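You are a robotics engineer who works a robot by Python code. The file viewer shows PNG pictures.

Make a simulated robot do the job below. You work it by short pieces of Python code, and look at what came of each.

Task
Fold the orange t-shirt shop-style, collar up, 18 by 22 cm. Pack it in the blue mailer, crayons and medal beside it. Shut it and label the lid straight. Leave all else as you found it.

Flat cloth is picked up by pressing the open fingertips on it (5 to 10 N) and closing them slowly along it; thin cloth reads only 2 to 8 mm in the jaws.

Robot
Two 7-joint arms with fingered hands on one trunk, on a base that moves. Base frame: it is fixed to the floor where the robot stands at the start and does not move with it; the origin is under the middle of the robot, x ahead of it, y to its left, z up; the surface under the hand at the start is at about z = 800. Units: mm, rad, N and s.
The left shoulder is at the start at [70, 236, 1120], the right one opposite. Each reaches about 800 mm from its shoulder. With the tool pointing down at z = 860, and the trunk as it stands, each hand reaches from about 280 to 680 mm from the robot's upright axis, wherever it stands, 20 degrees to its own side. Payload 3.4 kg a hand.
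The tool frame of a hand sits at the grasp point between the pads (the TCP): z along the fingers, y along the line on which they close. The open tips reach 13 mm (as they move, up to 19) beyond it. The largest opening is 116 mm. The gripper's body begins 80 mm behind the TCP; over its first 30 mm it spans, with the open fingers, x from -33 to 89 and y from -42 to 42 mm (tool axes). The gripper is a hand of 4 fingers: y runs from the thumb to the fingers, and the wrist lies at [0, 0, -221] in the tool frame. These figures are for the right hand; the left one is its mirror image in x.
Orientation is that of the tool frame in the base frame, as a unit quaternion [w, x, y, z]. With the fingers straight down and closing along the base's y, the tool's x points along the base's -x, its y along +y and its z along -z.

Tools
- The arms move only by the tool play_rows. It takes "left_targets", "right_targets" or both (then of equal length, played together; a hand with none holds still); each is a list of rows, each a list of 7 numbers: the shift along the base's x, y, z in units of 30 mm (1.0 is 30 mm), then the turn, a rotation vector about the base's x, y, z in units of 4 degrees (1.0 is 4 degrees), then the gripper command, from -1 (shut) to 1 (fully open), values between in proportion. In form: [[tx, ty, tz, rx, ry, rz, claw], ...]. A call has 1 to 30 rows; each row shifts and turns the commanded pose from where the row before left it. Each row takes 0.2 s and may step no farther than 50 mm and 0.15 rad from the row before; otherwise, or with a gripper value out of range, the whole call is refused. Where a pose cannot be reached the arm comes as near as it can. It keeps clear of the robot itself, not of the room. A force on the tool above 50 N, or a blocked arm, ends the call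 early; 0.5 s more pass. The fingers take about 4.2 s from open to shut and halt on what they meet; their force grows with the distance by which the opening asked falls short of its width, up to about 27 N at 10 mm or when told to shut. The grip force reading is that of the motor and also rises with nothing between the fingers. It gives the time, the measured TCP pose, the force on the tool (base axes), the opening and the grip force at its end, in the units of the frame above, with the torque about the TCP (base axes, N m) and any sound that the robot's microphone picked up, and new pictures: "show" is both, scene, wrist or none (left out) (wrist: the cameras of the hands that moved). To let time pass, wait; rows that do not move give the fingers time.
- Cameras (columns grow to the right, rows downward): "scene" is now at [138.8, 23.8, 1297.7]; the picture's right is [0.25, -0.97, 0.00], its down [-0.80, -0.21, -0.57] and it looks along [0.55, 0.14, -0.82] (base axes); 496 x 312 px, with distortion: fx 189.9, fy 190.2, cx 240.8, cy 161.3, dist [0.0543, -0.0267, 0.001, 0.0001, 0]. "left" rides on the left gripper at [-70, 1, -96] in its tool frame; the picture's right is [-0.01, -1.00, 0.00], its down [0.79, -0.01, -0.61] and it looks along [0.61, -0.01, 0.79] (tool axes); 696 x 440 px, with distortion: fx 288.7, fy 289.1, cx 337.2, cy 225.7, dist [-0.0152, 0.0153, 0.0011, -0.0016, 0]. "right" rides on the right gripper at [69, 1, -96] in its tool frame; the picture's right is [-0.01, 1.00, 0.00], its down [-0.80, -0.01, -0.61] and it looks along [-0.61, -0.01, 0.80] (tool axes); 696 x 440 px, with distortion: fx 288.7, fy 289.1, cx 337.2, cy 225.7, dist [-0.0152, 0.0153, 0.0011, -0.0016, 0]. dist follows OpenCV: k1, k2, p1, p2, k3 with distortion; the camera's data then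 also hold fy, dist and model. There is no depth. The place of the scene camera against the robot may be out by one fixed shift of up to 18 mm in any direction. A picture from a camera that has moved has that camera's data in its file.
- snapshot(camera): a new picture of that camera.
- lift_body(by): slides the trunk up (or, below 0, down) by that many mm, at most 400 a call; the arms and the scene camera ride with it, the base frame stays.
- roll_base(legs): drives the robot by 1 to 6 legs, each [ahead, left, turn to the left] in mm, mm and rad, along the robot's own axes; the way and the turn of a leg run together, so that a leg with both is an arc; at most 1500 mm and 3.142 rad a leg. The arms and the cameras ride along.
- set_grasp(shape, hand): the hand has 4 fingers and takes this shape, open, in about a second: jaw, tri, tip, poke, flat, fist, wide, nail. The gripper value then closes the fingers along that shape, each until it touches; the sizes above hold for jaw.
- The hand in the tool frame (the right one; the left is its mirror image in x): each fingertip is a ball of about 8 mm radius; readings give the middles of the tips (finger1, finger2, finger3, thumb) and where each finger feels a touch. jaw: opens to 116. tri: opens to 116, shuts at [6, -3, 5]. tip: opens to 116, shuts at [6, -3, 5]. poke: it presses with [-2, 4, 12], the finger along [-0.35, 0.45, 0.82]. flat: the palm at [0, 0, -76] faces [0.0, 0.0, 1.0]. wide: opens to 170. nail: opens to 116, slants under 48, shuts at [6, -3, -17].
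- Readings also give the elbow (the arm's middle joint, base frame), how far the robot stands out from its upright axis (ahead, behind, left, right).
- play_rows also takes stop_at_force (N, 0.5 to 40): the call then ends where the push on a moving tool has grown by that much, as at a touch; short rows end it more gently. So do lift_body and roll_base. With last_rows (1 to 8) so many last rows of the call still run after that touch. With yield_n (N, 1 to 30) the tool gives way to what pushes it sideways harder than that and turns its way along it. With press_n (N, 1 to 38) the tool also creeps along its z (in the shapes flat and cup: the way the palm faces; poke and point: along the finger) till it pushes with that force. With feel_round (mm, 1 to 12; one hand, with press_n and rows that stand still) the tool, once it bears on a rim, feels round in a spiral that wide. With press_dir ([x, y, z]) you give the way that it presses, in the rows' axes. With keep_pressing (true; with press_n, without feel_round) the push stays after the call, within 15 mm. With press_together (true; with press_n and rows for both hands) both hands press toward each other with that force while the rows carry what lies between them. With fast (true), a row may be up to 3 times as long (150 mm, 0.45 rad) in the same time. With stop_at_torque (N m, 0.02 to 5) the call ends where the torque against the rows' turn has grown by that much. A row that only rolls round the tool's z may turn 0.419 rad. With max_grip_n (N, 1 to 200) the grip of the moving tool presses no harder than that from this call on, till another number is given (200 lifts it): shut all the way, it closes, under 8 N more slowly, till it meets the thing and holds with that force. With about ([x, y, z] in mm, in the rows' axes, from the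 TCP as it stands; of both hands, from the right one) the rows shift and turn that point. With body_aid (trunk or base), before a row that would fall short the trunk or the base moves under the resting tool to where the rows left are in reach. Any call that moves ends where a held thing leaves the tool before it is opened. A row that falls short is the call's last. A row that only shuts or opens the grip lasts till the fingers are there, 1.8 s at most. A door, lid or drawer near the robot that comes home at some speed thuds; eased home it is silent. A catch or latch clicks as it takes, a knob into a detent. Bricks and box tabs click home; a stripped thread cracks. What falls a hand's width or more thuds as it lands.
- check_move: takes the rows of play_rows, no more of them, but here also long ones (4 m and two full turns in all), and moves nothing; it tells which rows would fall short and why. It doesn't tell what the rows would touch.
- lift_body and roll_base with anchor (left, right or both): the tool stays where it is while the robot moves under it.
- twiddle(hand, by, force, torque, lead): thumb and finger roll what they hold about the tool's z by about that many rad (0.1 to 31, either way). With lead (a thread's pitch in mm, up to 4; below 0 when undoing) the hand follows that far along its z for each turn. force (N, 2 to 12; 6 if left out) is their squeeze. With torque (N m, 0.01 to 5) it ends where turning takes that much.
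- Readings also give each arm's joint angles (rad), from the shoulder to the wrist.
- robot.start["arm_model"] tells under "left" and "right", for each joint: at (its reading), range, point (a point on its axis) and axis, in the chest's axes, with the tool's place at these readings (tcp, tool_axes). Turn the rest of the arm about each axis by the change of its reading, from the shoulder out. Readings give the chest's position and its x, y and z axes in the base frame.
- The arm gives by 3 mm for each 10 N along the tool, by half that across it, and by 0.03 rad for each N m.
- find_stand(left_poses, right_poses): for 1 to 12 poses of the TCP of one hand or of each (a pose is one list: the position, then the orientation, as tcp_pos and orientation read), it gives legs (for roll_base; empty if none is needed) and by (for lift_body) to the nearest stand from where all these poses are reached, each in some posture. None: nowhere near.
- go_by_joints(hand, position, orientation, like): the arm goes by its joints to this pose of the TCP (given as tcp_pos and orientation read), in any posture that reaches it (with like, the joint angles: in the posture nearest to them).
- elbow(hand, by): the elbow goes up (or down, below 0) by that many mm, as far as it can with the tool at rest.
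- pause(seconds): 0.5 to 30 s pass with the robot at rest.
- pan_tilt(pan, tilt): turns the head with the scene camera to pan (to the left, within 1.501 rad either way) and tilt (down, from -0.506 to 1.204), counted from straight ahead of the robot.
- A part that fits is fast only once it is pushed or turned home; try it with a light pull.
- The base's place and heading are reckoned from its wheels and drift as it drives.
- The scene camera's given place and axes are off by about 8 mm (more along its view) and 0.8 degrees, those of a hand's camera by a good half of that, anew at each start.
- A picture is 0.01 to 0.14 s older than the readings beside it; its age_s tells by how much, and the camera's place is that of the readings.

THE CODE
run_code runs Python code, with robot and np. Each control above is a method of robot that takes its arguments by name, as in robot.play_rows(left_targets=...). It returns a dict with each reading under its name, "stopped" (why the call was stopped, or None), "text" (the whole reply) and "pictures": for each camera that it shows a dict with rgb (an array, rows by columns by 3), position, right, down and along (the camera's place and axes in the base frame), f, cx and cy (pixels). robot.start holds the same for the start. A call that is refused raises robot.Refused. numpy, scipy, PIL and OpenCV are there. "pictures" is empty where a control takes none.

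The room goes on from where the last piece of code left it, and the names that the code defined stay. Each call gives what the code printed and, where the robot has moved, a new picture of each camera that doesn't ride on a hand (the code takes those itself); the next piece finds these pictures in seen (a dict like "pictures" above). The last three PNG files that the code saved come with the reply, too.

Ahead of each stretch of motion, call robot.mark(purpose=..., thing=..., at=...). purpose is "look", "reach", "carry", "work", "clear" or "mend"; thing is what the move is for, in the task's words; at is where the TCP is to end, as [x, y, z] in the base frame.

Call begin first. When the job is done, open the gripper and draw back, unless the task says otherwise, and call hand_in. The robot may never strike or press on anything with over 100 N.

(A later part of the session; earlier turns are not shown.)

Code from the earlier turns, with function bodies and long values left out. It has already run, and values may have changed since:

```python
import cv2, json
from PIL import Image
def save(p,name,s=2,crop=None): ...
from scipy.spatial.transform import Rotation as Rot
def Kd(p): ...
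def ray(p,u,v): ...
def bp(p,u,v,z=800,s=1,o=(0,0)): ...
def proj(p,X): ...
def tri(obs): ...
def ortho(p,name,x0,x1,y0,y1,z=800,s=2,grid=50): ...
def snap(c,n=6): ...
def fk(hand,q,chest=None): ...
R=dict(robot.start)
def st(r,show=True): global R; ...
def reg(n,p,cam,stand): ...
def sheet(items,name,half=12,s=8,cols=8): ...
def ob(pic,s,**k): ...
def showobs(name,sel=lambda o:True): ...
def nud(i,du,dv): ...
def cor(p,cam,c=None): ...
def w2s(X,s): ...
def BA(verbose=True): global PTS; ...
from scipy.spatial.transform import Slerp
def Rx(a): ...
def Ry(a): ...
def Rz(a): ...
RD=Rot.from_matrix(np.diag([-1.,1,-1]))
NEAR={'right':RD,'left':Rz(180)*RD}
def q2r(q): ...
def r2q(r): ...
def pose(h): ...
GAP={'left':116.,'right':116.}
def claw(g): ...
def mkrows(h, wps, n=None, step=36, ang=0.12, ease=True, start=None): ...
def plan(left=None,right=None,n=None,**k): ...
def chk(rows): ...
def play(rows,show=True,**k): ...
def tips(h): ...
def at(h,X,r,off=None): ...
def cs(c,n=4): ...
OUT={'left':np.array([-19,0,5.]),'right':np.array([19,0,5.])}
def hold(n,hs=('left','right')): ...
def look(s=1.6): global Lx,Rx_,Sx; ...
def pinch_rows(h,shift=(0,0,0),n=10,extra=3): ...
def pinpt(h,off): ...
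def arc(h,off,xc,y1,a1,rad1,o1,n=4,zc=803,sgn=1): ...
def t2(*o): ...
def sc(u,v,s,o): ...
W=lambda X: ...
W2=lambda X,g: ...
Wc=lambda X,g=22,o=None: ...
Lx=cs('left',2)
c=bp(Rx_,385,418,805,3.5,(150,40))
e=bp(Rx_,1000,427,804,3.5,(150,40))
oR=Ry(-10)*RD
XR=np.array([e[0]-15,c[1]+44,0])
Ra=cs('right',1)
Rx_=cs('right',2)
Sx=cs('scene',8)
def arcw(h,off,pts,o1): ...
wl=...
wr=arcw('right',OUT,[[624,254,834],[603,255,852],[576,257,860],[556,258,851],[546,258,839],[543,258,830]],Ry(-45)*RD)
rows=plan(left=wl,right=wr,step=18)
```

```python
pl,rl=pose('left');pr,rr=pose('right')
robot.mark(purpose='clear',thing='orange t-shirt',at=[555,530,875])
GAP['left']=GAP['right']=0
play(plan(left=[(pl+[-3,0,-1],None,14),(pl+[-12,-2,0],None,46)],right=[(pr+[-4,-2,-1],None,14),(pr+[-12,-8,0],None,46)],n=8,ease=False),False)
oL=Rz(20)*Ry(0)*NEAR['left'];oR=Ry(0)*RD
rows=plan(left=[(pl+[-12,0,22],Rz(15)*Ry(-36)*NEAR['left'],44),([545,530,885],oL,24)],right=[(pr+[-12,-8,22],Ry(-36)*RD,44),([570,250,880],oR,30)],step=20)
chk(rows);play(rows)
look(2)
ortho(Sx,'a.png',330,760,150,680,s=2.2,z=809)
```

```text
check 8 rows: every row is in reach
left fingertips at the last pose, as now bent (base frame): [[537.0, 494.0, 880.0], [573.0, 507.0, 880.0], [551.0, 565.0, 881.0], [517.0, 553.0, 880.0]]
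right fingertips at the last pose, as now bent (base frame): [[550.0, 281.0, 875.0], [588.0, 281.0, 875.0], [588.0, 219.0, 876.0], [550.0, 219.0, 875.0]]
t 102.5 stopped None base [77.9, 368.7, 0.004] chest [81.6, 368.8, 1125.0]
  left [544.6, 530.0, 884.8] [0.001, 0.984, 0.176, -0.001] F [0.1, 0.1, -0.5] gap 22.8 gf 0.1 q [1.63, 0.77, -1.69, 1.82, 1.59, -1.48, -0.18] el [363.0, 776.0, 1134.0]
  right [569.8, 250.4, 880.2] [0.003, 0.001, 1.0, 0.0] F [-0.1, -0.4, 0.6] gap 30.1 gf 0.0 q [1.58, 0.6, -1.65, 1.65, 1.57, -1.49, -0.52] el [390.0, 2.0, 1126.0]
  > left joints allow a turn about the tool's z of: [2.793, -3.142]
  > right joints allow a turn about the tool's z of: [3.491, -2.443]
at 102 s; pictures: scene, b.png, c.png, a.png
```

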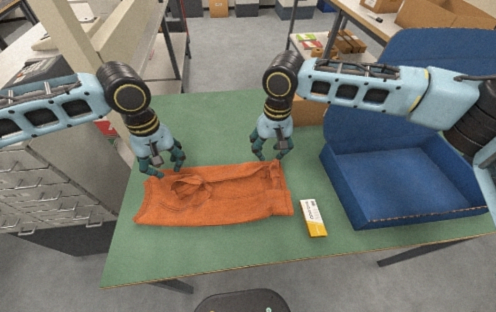

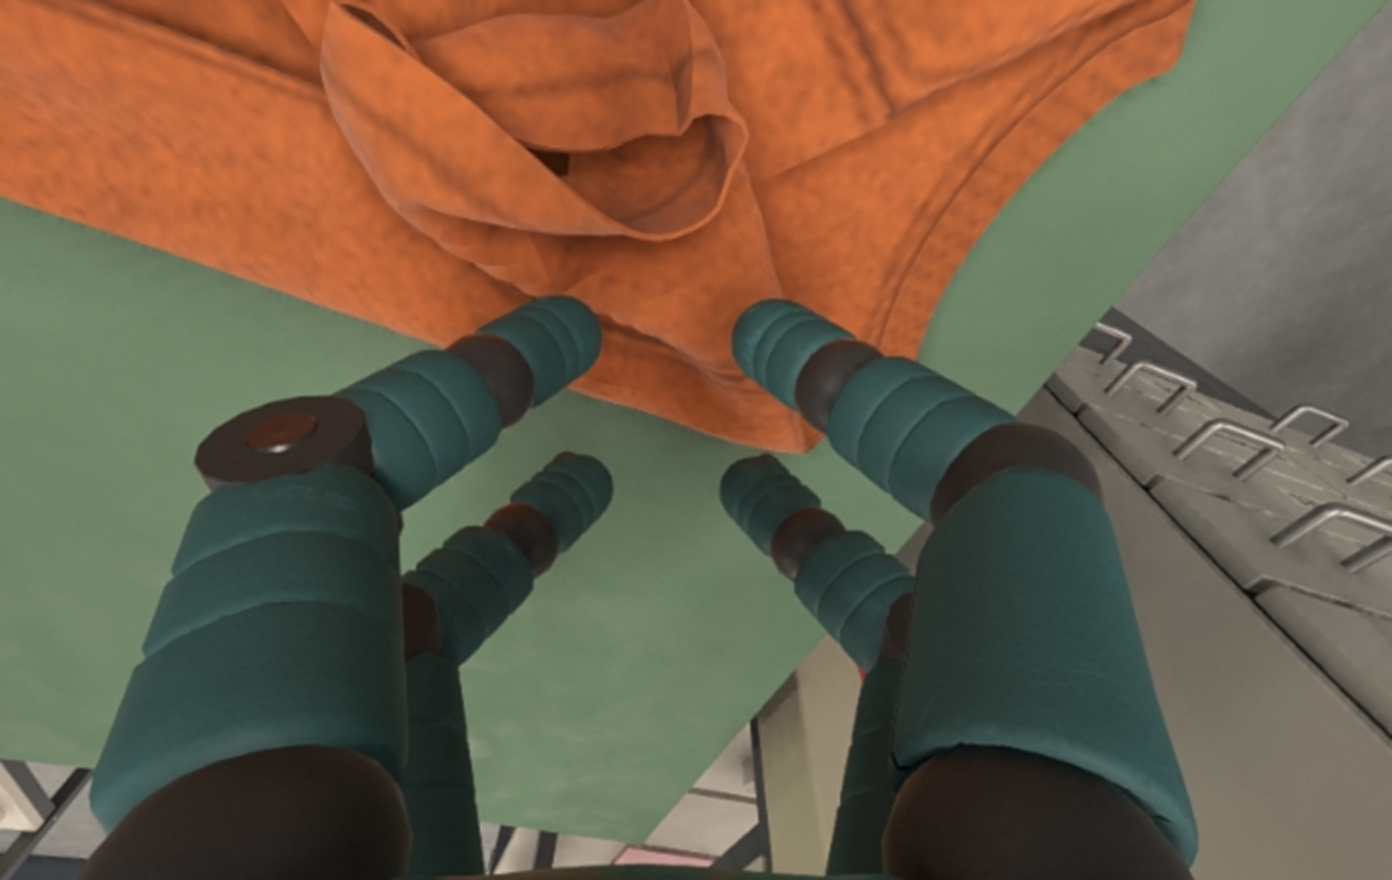

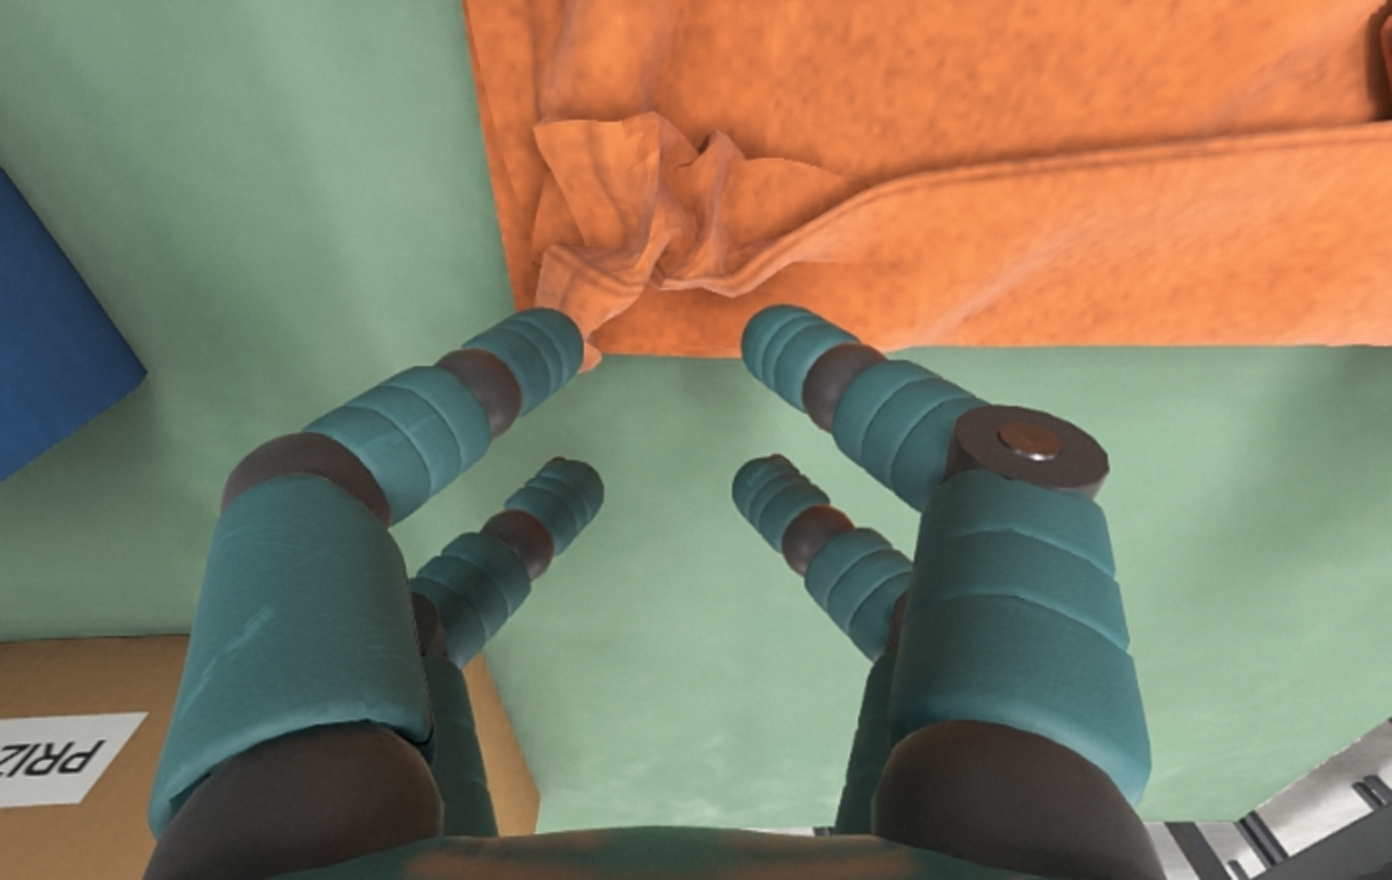

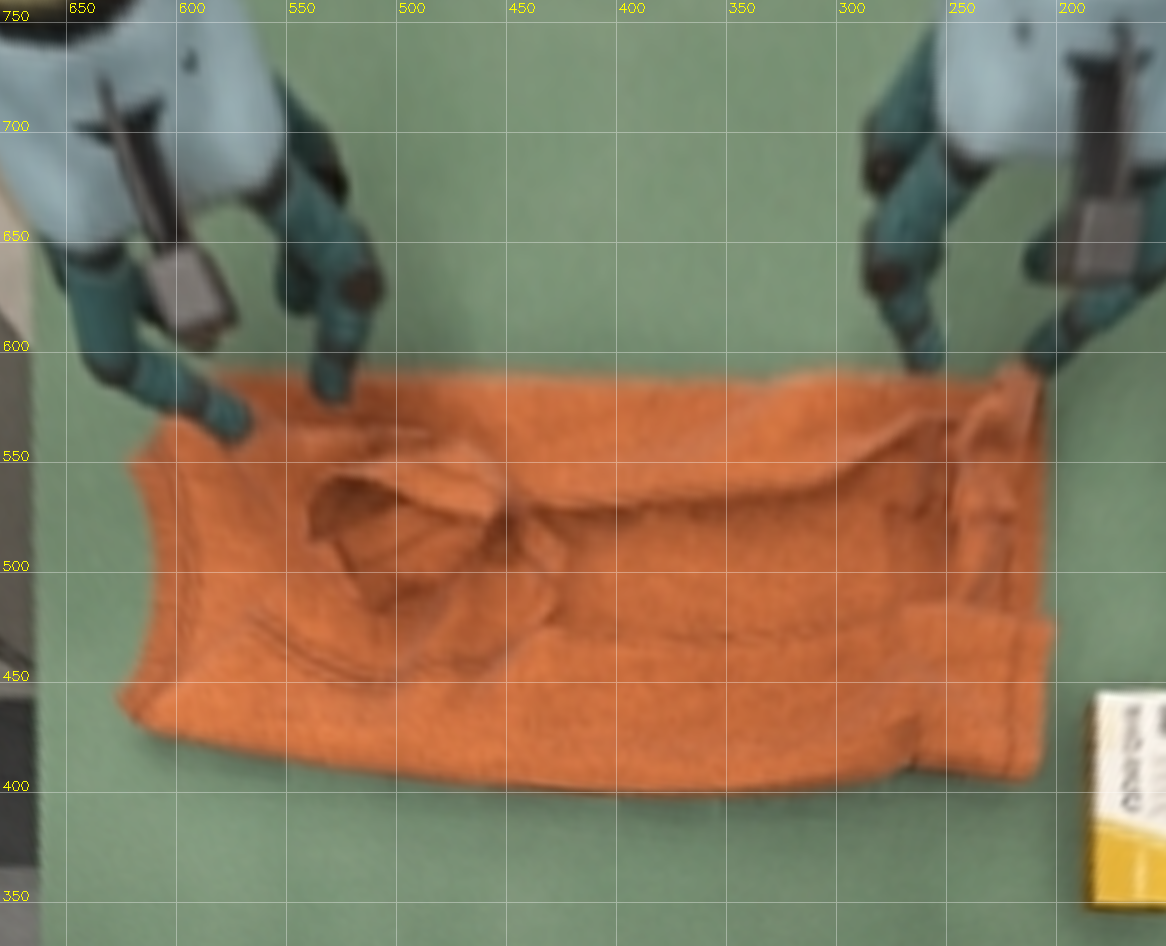

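```python
oL=Rz(20)*Ry(-12)*NEAR['left'];oR=Ry(-12)*RD
Wl=lambda X,g=24:(at('left',X,oL,OUT['left']),oL,g)
Wr=lambda X,g=22:(at('right',X,oR,OUT['right']),oR,g)
robot.mark(purpose='work',thing='orange t-shirt',at=list(Wl([428,478,824])[0]))
rows=plan(left=[Wl([560,520,862]),Wl([564,520,838]),Wl([556,517,826]),Wl([500,500,825]),Wl([428,480,824])],
          right=[Wr([594,245,856]),Wr([606,244,834]),Wr([598,244,822]),Wr([550,241,821]),Wr([492,234,821])],step=15)
chk(rows);play(rows)
rows=plan(left=[Wl([412,478,838]),Wl([405,478,870])],right=[Wr([480,233,835]),Wr([470,233,870])],step=18)
play(rows)
look(2)
ortho(Sx,'a.png',330,760,150,680,s=2.2,z=809)
```

```text
check 15 rows: every row is in reach
left fingertips at the last pose, as now bent (base frame): [[434.0, 461.0, 824.0], [469.0, 474.0, 832.0], [456.0, 511.0, 832.0], [422.0, 499.0, 824.0]]
right fingertips at the last pose, as now bent (base frame): [[492.0, 257.0, 820.0], [529.0, 257.0, 828.0], [529.0, 211.0, 828.0], [492.0, 210.0, 821.0]]
t 106.0 stopped None base [77.9, 368.7, 0.004] chest [81.1, 368.5, 1124.7]
  left [444.8, 486.0, 832.8] [-0.017, 0.979, 0.174, 0.105] F [1.4, -0.2, -0.3] gap 22.8 gf 0.1 q [1.55, 0.73, -1.82, 2.28, 1.18, -1.46, 0.38] el [369.0, 768.0, 1112.0]
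  right [509.6, 233.6, 829.2] [0.102, 0.001, 0.995, -0.002] F [1.5, 1.2, 0.3] gap 22.5 gf 0.2 q [1.51, 0.81, -1.76, 2.1, 1.21, -1.35, -0.22] el [357.0, -46.0, 1106.0]
  > left joints allow a turn about the tool's z of: [3.491, -2.967]
  > right joints allow a turn about the tool's z of: [3.316, -2.793]
t 107.7 stopped None base [77.9, 368.7, 0.004] chest [80.9, 368.4, 1126.9]
  left [420.7, 484.0, 879.3] [-0.021, 0.98, 0.17, 0.105] F [0.1, 0.0, -0.9] gap 22.8 gf 0.1 q [1.63, 0.74, -1.74, 2.39, 1.31, -1.54, 0.43] el [368.0, 769.0, 1136.0]
  right [487.6, 233.3, 878.6] [0.105, -0.003, 0.994, 0.002] F [-0.6, 0.7, -0.4] gap 22.1 gf 0.1 q [1.59, 0.87, -1.7, 2.22, 1.3, -1.43, -0.19] el [348.0, -57.0, 1128.0]
  > left joints allow a turn about the tool's z of: [3.491, -2.618]
  > right joints allow a turn about the tool's z of: [3.491, -2.793]
at 108 s; pictures: scene, b.png, c.png, a.png
```

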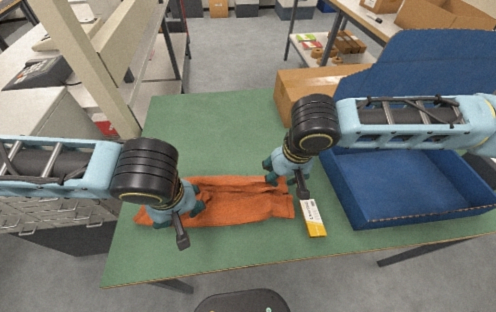

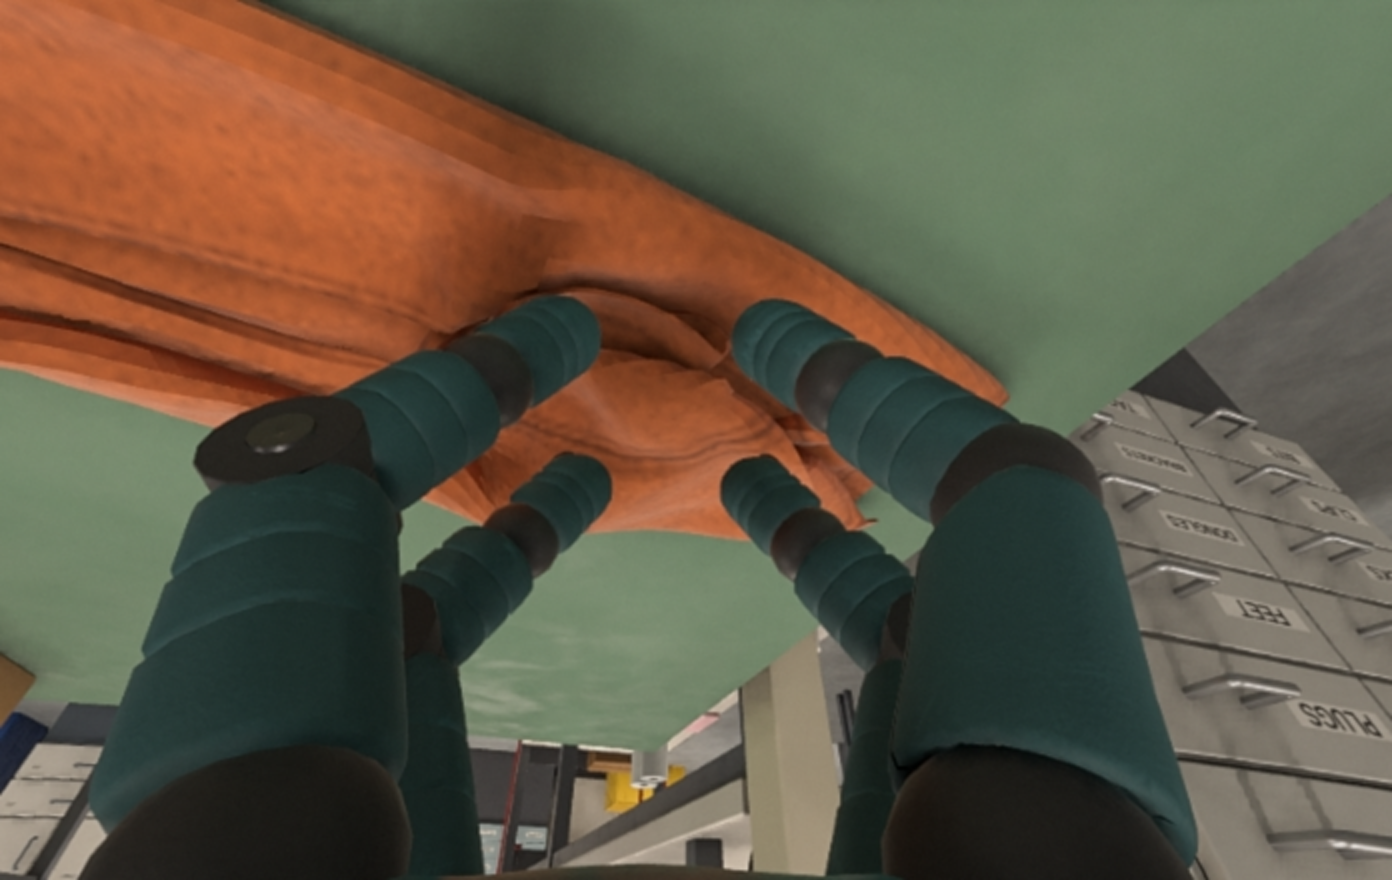

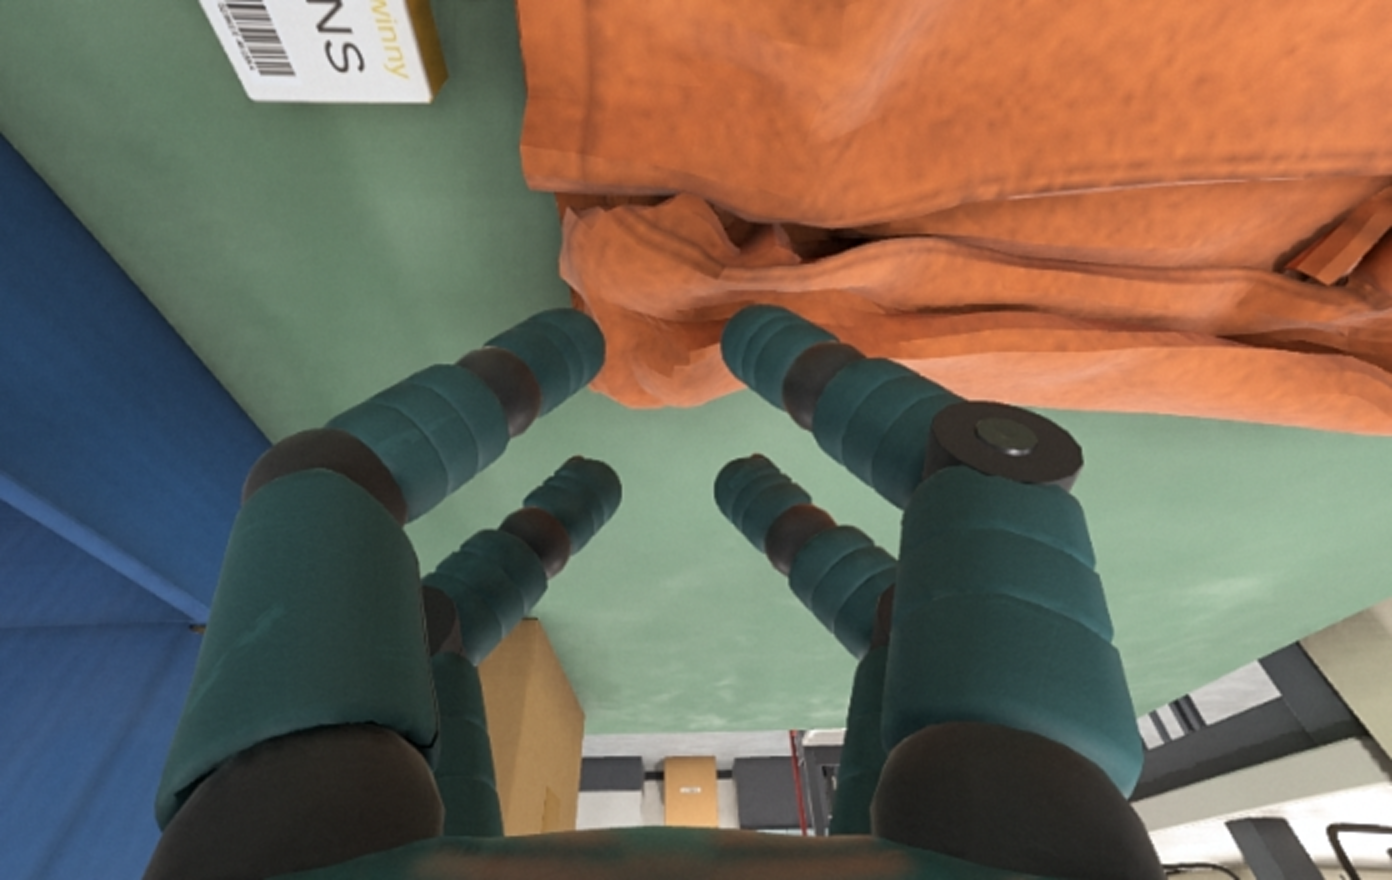

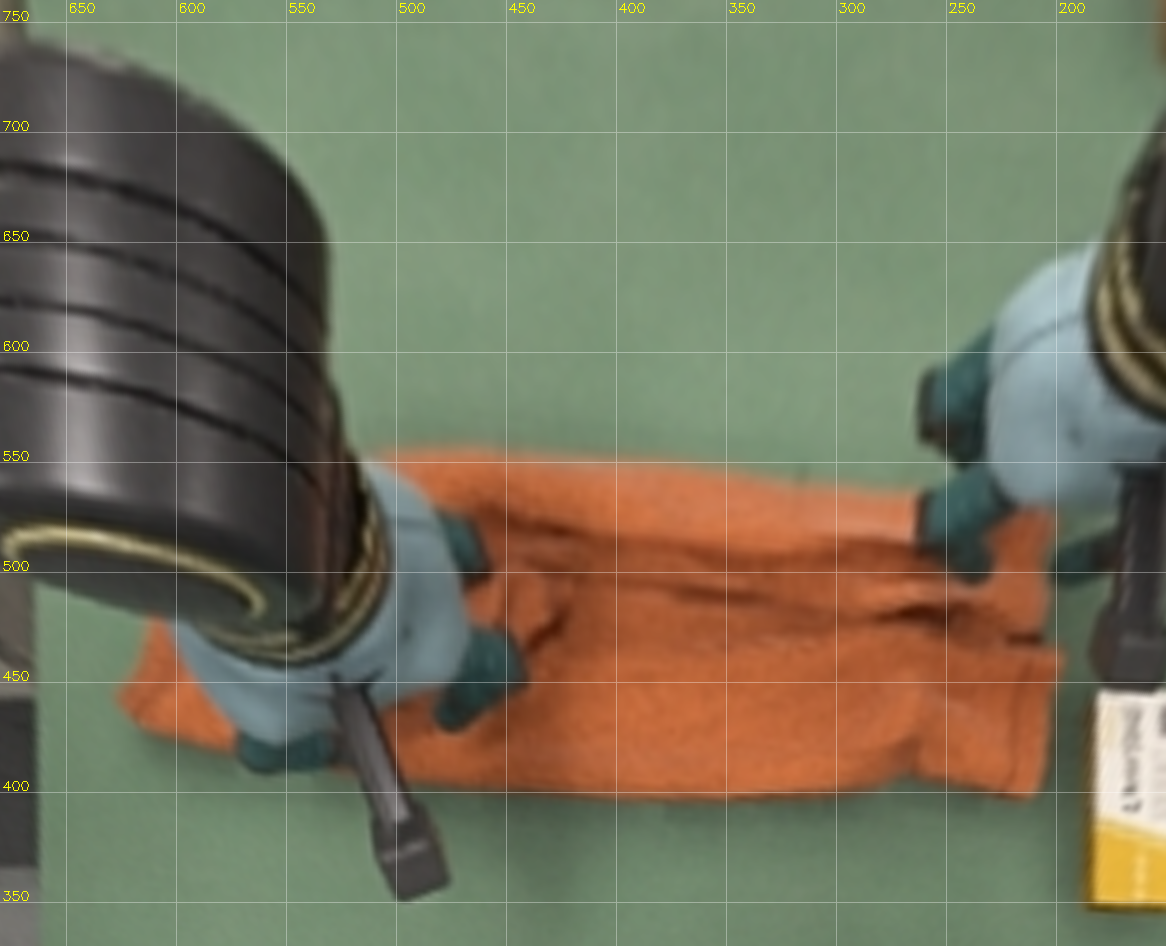

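```python
robot.mark(purpose='mend',thing='orange t-shirt',at=[545,500,920])
rows=plan(left=[([540,510,920],Ry(24)*NEAR['left'],44)],right=[([525,270,915],Ry(24)*RD,44)],step=30)
chk(rows);play(rows)
look(2)
ortho(Sx,'a.png',330,660,150,680,s=2.6,z=812)
```

```text
check 7 rows: every row is in reach
left fingertips at the last pose, as now bent (base frame): [[521.0, 490.0, 923.0], [556.0, 490.0, 908.0], [556.0, 530.0, 908.0], [522.0, 530.0, 923.0]]
right fingertips at the last pose, as now bent (base frame): [[505.0, 289.0, 919.0], [540.0, 288.0, 903.0], [540.0, 250.0, 903.0], [505.0, 251.0, 920.0]]
t 109.7 stopped None base [77.9, 368.7, 0.004] chest [81.7, 368.7, 1126.9]
  left [540.2, 509.9, 920.1] [0.003, 0.978, 0.001, -0.209] F [0.9, 1.5, 0.7] gap 42.6 gf 0.0 q [1.58, 0.51, -1.59, 1.34, 1.9, -1.83, -0.7] el [400.0, 714.0, 1128.0]
  right [524.7, 270.0, 916.0] [-0.207, 0.001, 0.978, -0.001] F [0.1, -0.3, 0.0] gap 43.7 gf 0.0 q [1.56, 0.44, -1.58, 1.38, 1.9, -1.8, -0.59] el [408.0, 42.0, 1124.0]
  > left joints allow a turn about the tool's z of: [2.269, -3.84]
  > right joints allow a turn about the tool's z of: [4.014, -2.443]
at 110 s; pictures: scene, b.png, c.png, a.png
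```

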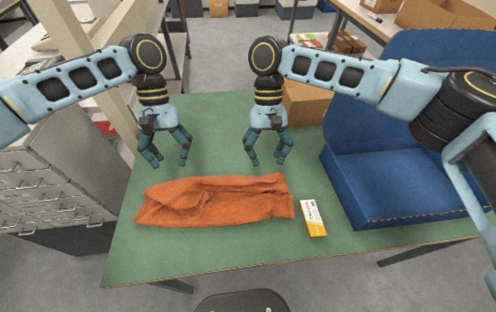

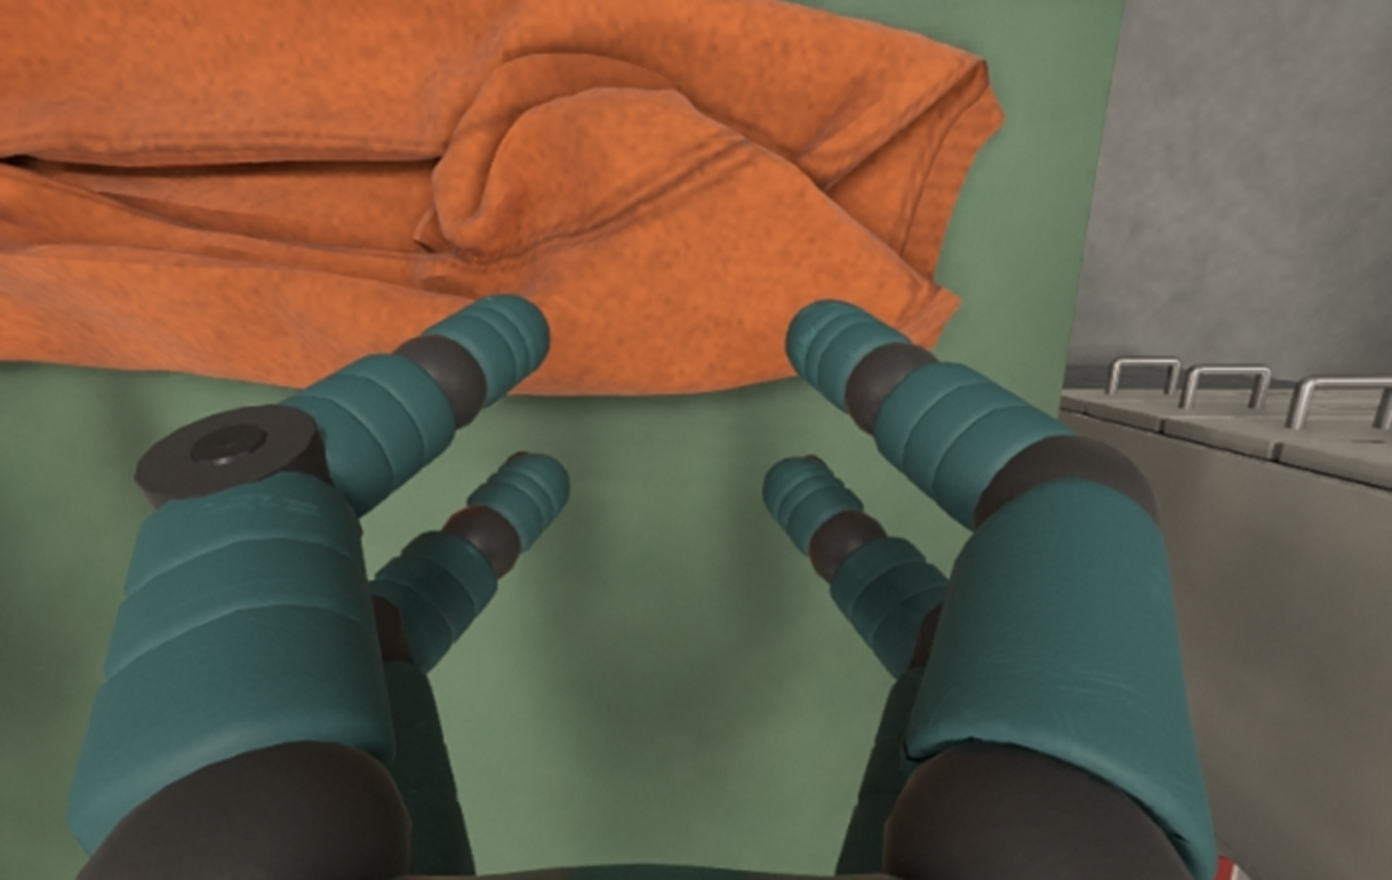

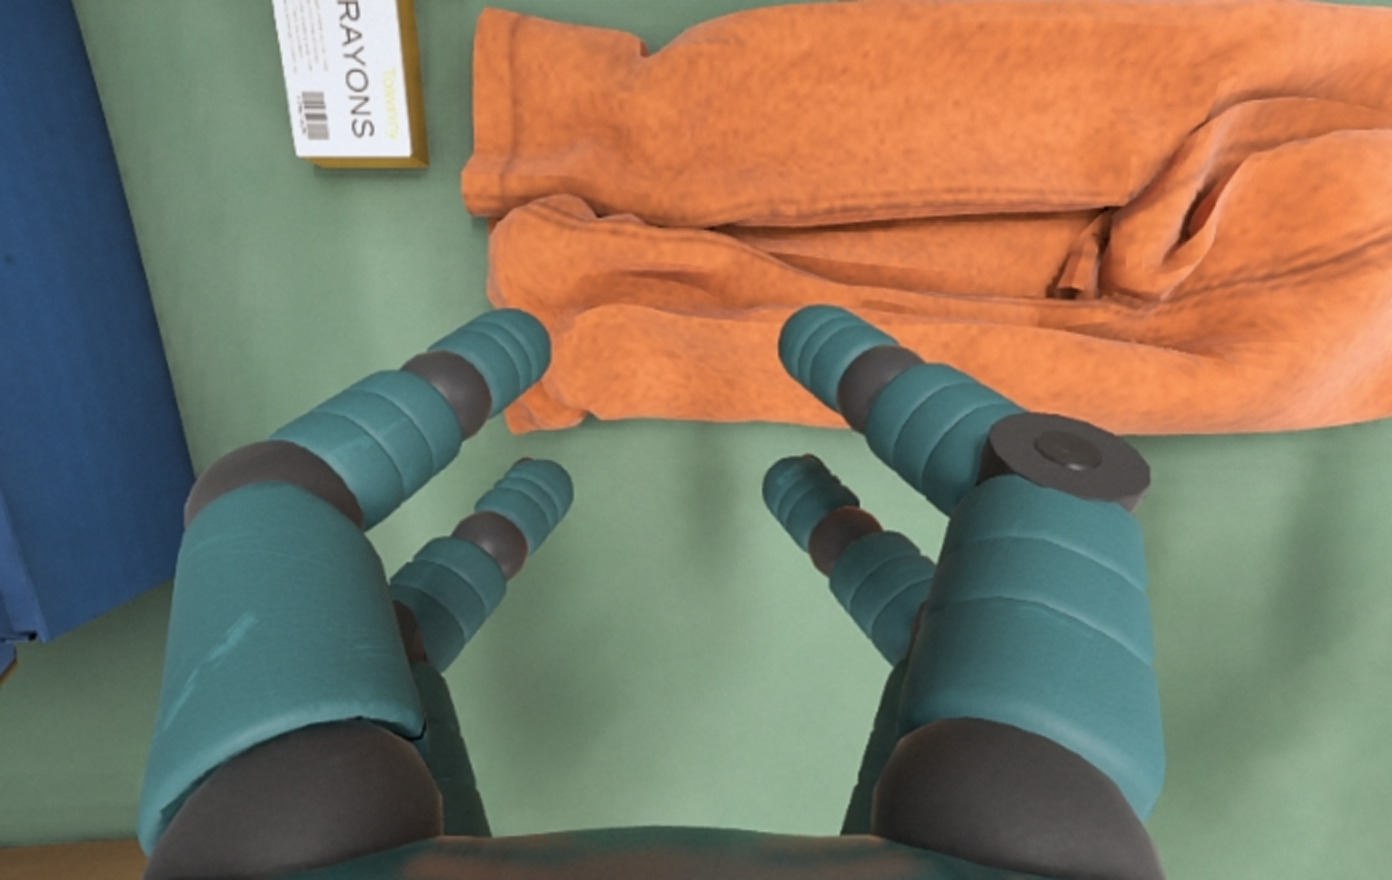

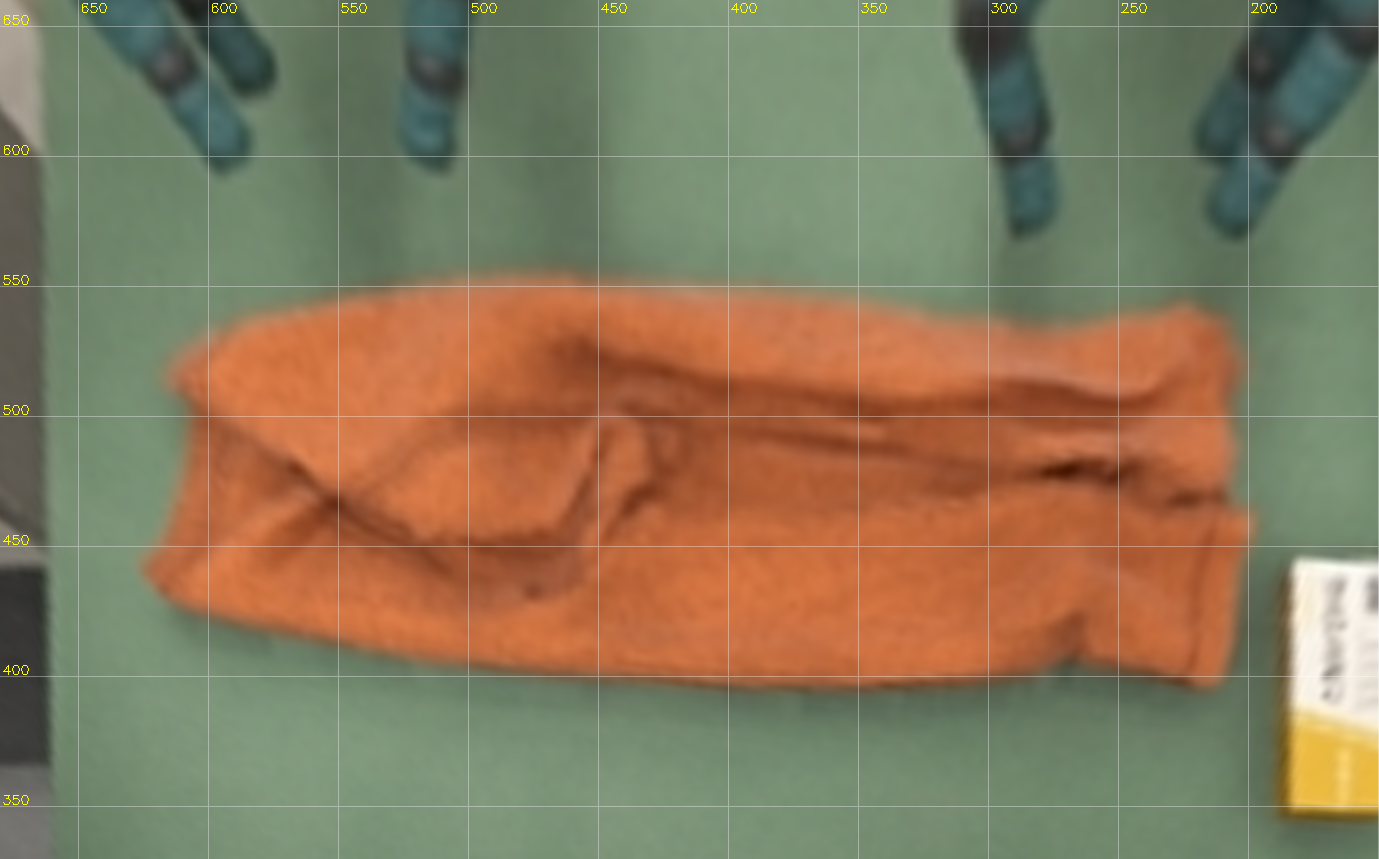

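```python
from scipy.ndimage import gaussian_filter as gf
def sweep(pics,x0,x1,y0,y1,zs,s=1.0,win=5,hp=5,lp=0.8):
    C=[]
    for z in zs:
        ims=[];ms=[]
        for p in pics:
            o=ortho(p,None,x0,x1,y0,y1,z=z,s=s,grid=0).astype(float)
            m=(o[...,0]>1.25*o[...,1])&(o[...,0]>60)
            g=np.log(o.sum(-1)+30);mm=m.astype(float)
            g=(gf(g*mm,lp*s)/(gf(mm,lp*s)+1e-6)-gf(g*mm,hp*s)/(gf(mm,hp*s)+1e-6))*mm
            ims.append(g);ms.append(m)
        num=0;den=1e-6
        for i in range(len(pics)):
            for j in range(i):
                m=(ms[i]&ms[j]).astype(float);w=gf(m,win*s)
                n=gf(ims[i]*ims[j]*m,win*s)/np.sqrt(gf(ims[i]**2*m,win*s)*gf(ims[j]**2*m,win*s)+1e-12)
                ww=(w>0.5)*1.;num=num+n*ww;den=den+ww
        C.append(num/den)
    C=np.array(C);C=gf(C,(0.7,2*s,2*s));return np.array(zs)[C.argmax(0)],C.max(0)
def hmap(pics,name,x0,x1,y0,y1,zs=np.arange(800,850,1.5),thr=.35):
    H,Q=sweep(pics,x0,x1,y0,y1,zs)
    im=cv2.applyColorMap(np.uint8((H-zs[0])/(zs[-1]-zs[0])*255),cv2.COLORMAP_TURBO)[...,::-1].copy();im[Q<thr]=60
    im=cv2.resize(im,None,fx=2.8,fy=2.8,interpolation=cv2.INTER_NEAREST)
    for x in range(int(x0)+10,int(x1),15):
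        for y in range(int(y0)+10,int(y1),20):
            i,j=int(x1-x),int(y1-y)
            if Q[i,j]>thr: cv2.putText(im,str(int(H[i,j]-800)),(int(j*2.8)-8,int(i*2.8)+4),0,.42,(0,0,0),1)
    for x in range(int(np.ceil(x0/25))*25,int(x1),25): cv2.putText(im,str(x),(2,int((x1-x)*2.8)+4),0,.45,(255,255,255),1)
    for y in range(int(np.ceil(y0/50))*50,int(y1),50): cv2.putText(im,str(y),(int((y1-y)*2.8)-12,12),0,.45,(255,255,255),1)
    Image.fromarray(im).save(name);return H,Q
H,Q=hmap([Lx,Rx_,Sx],'a.png',380,580,170,650)
ortho(Rx_,'b.png',380,580,170,650,z=820,s=2.8,grid=25);ortho(Lx,'c.png',380,580,170,650,z=820,s=2.8,grid=25)
```

```text
at 110 s; pictures: a.png, b.png, c.png
```

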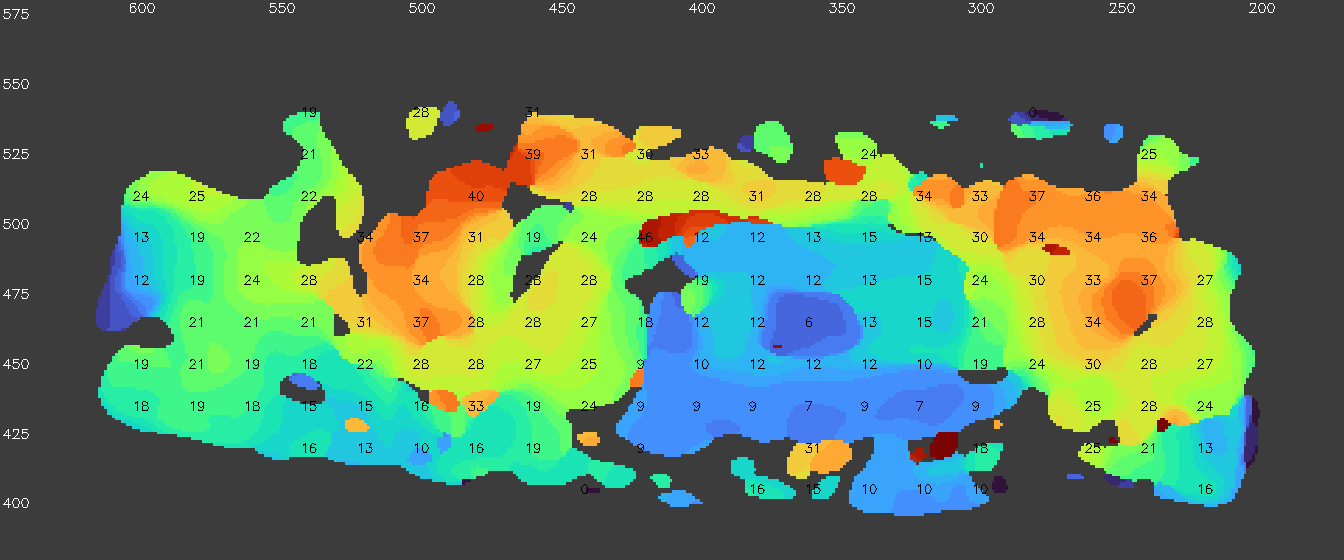

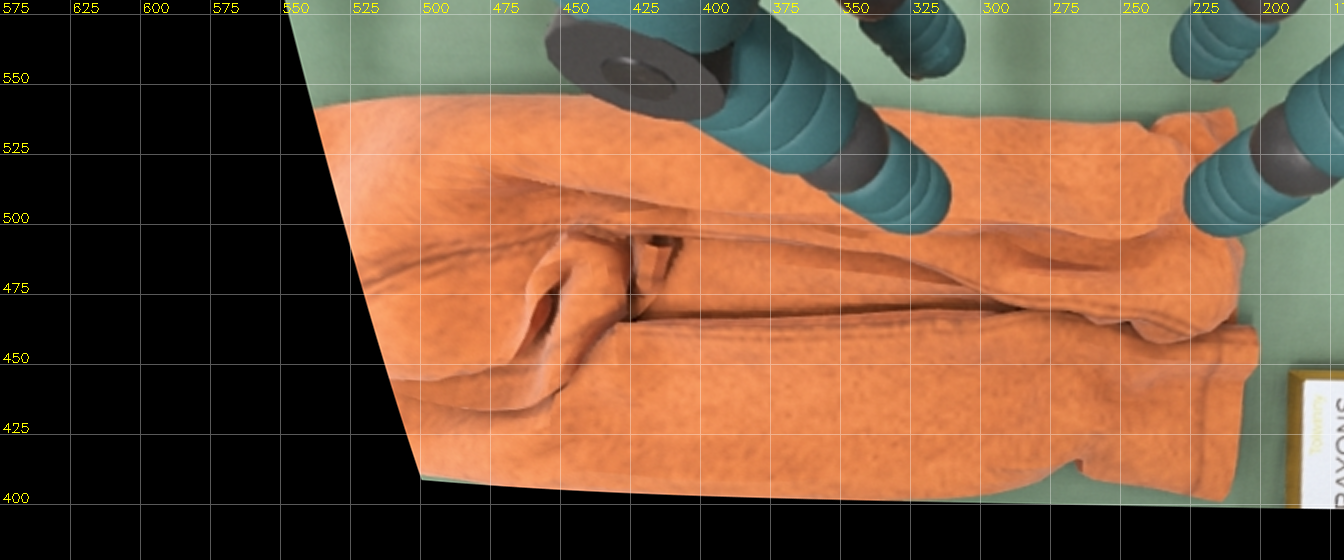

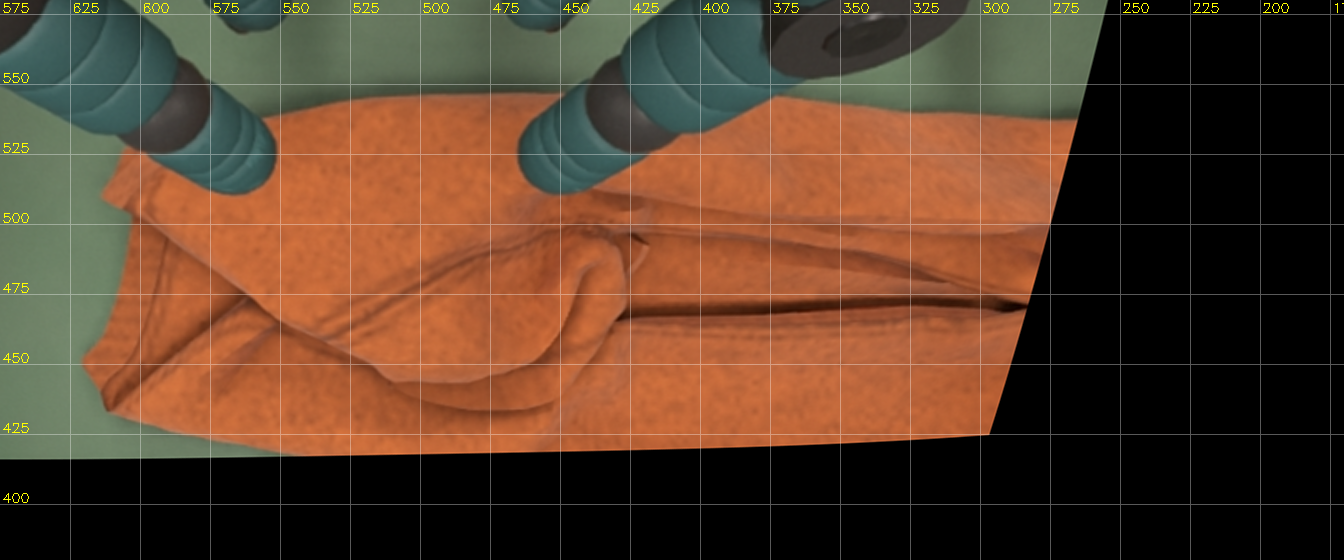

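```python
oL=Rz(-90-3)*NEAR['left'];oR=Rz(90-3)*RD
robot.mark(purpose='mend',thing='orange t-shirt',at=[522,502,829])
rows=plan(left=[([523,503,868],oL,38),([522,502,829],oL,38)],right=[([515,268,868],oR,38),([513,268,829],oR,38)],step=18,ang=0.13)
chk(rows);play(rows)
La=cs('left',2);Ra=cs('right',2)
play(dict(left_targets=pinch_rows('left',(15,0,0),n=8,extra=2),right_targets=pinch_rows('right',(15,0,0),n=8,extra=2)))
print(R['left_fingertips'],R['right_fingertips'])
look()
save(np.hstack([La['rgb'],Ra['rgb']]),'a.png',1.1)
```

```text
check 16 rows: every row is in reach
left fingertips at the last pose, as now bent (base frame): [[493.0, 522.0, 824.0], [491.0, 485.0, 824.0], [551.0, 482.0, 824.0], [553.0, 518.0, 824.0]]
right fingertips at the last pose, as now bent (base frame): [[482.0, 250.0, 823.0], [484.0, 288.0, 823.0], [544.0, 285.0, 823.0], [542.0, 247.0, 823.0]]
t 113.5 stopped None base [77.9, 368.7, 0.004] chest [81.3, 368.7, 1126.0]
  left [522.2, 502.2, 828.8] [0.001, -0.69, 0.724, -0.002] F [0.6, -0.2, 0.2] gap 36.8 gf 0.0 q [1.44, 0.72, -1.65, 1.86, 1.42, -1.44, -2.04] el [369.0, 765.0, 1095.0]
  right [512.6, 267.5, 828.8] [0.001, -0.687, 0.727, -0.002] F [0.5, -0.5, 1.5] gap 38.4 gf 0.1 q [1.43, 0.64, -1.64, 1.86, 1.41, -1.45, -1.85] el [383.0, -7.0, 1091.0]
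  > left joints allow a turn about the tool's z of: [0.873, -5.061]
  > right joints allow a turn about the tool's z of: [4.887, -1.047]
t 115.8 stopped None base [77.9, 368.7, 0.004] chest [81.3, 368.7, 1126.0]
  left [537.6, 502.0, 828.8] [0.001, -0.69, 0.724, -0.003] F [0.6, 0.0, -0.1] gap 15.2 gf 27.5 q [1.44, 0.7, -1.64, 1.79, 1.43, -1.44, -2.08] el [373.0, 758.0, 1094.0]
  right [527.9, 267.7, 828.6] [0.001, -0.687, 0.727, -0.002] F [0.1, -0.6, 0.2] gap 14.5 gf 26.9 q [1.43, 0.61, -1.64, 1.79, 1.42, -1.45, -1.89] el [386.0, -1.0, 1091.0]
  > left joints allow a turn about the tool's z of: [0.873, -5.061]
  > right joints allow a turn about the tool's z of: [4.887, -1.047]
[[-19.3, 7.3, 1.1], [19.1, 8.6, 2.5], [19.1, -9.2, 1.8], [-19.5, -9.8, 1.0]] [[19.5, 5.0, -0.1], [-19.2, 8.5, 1.1], [-18.9, -7.4, 2.5], [18.9, -10.5, 2.5]]
at 116 s; pictures: scene, b.png, c.png, a.png
```

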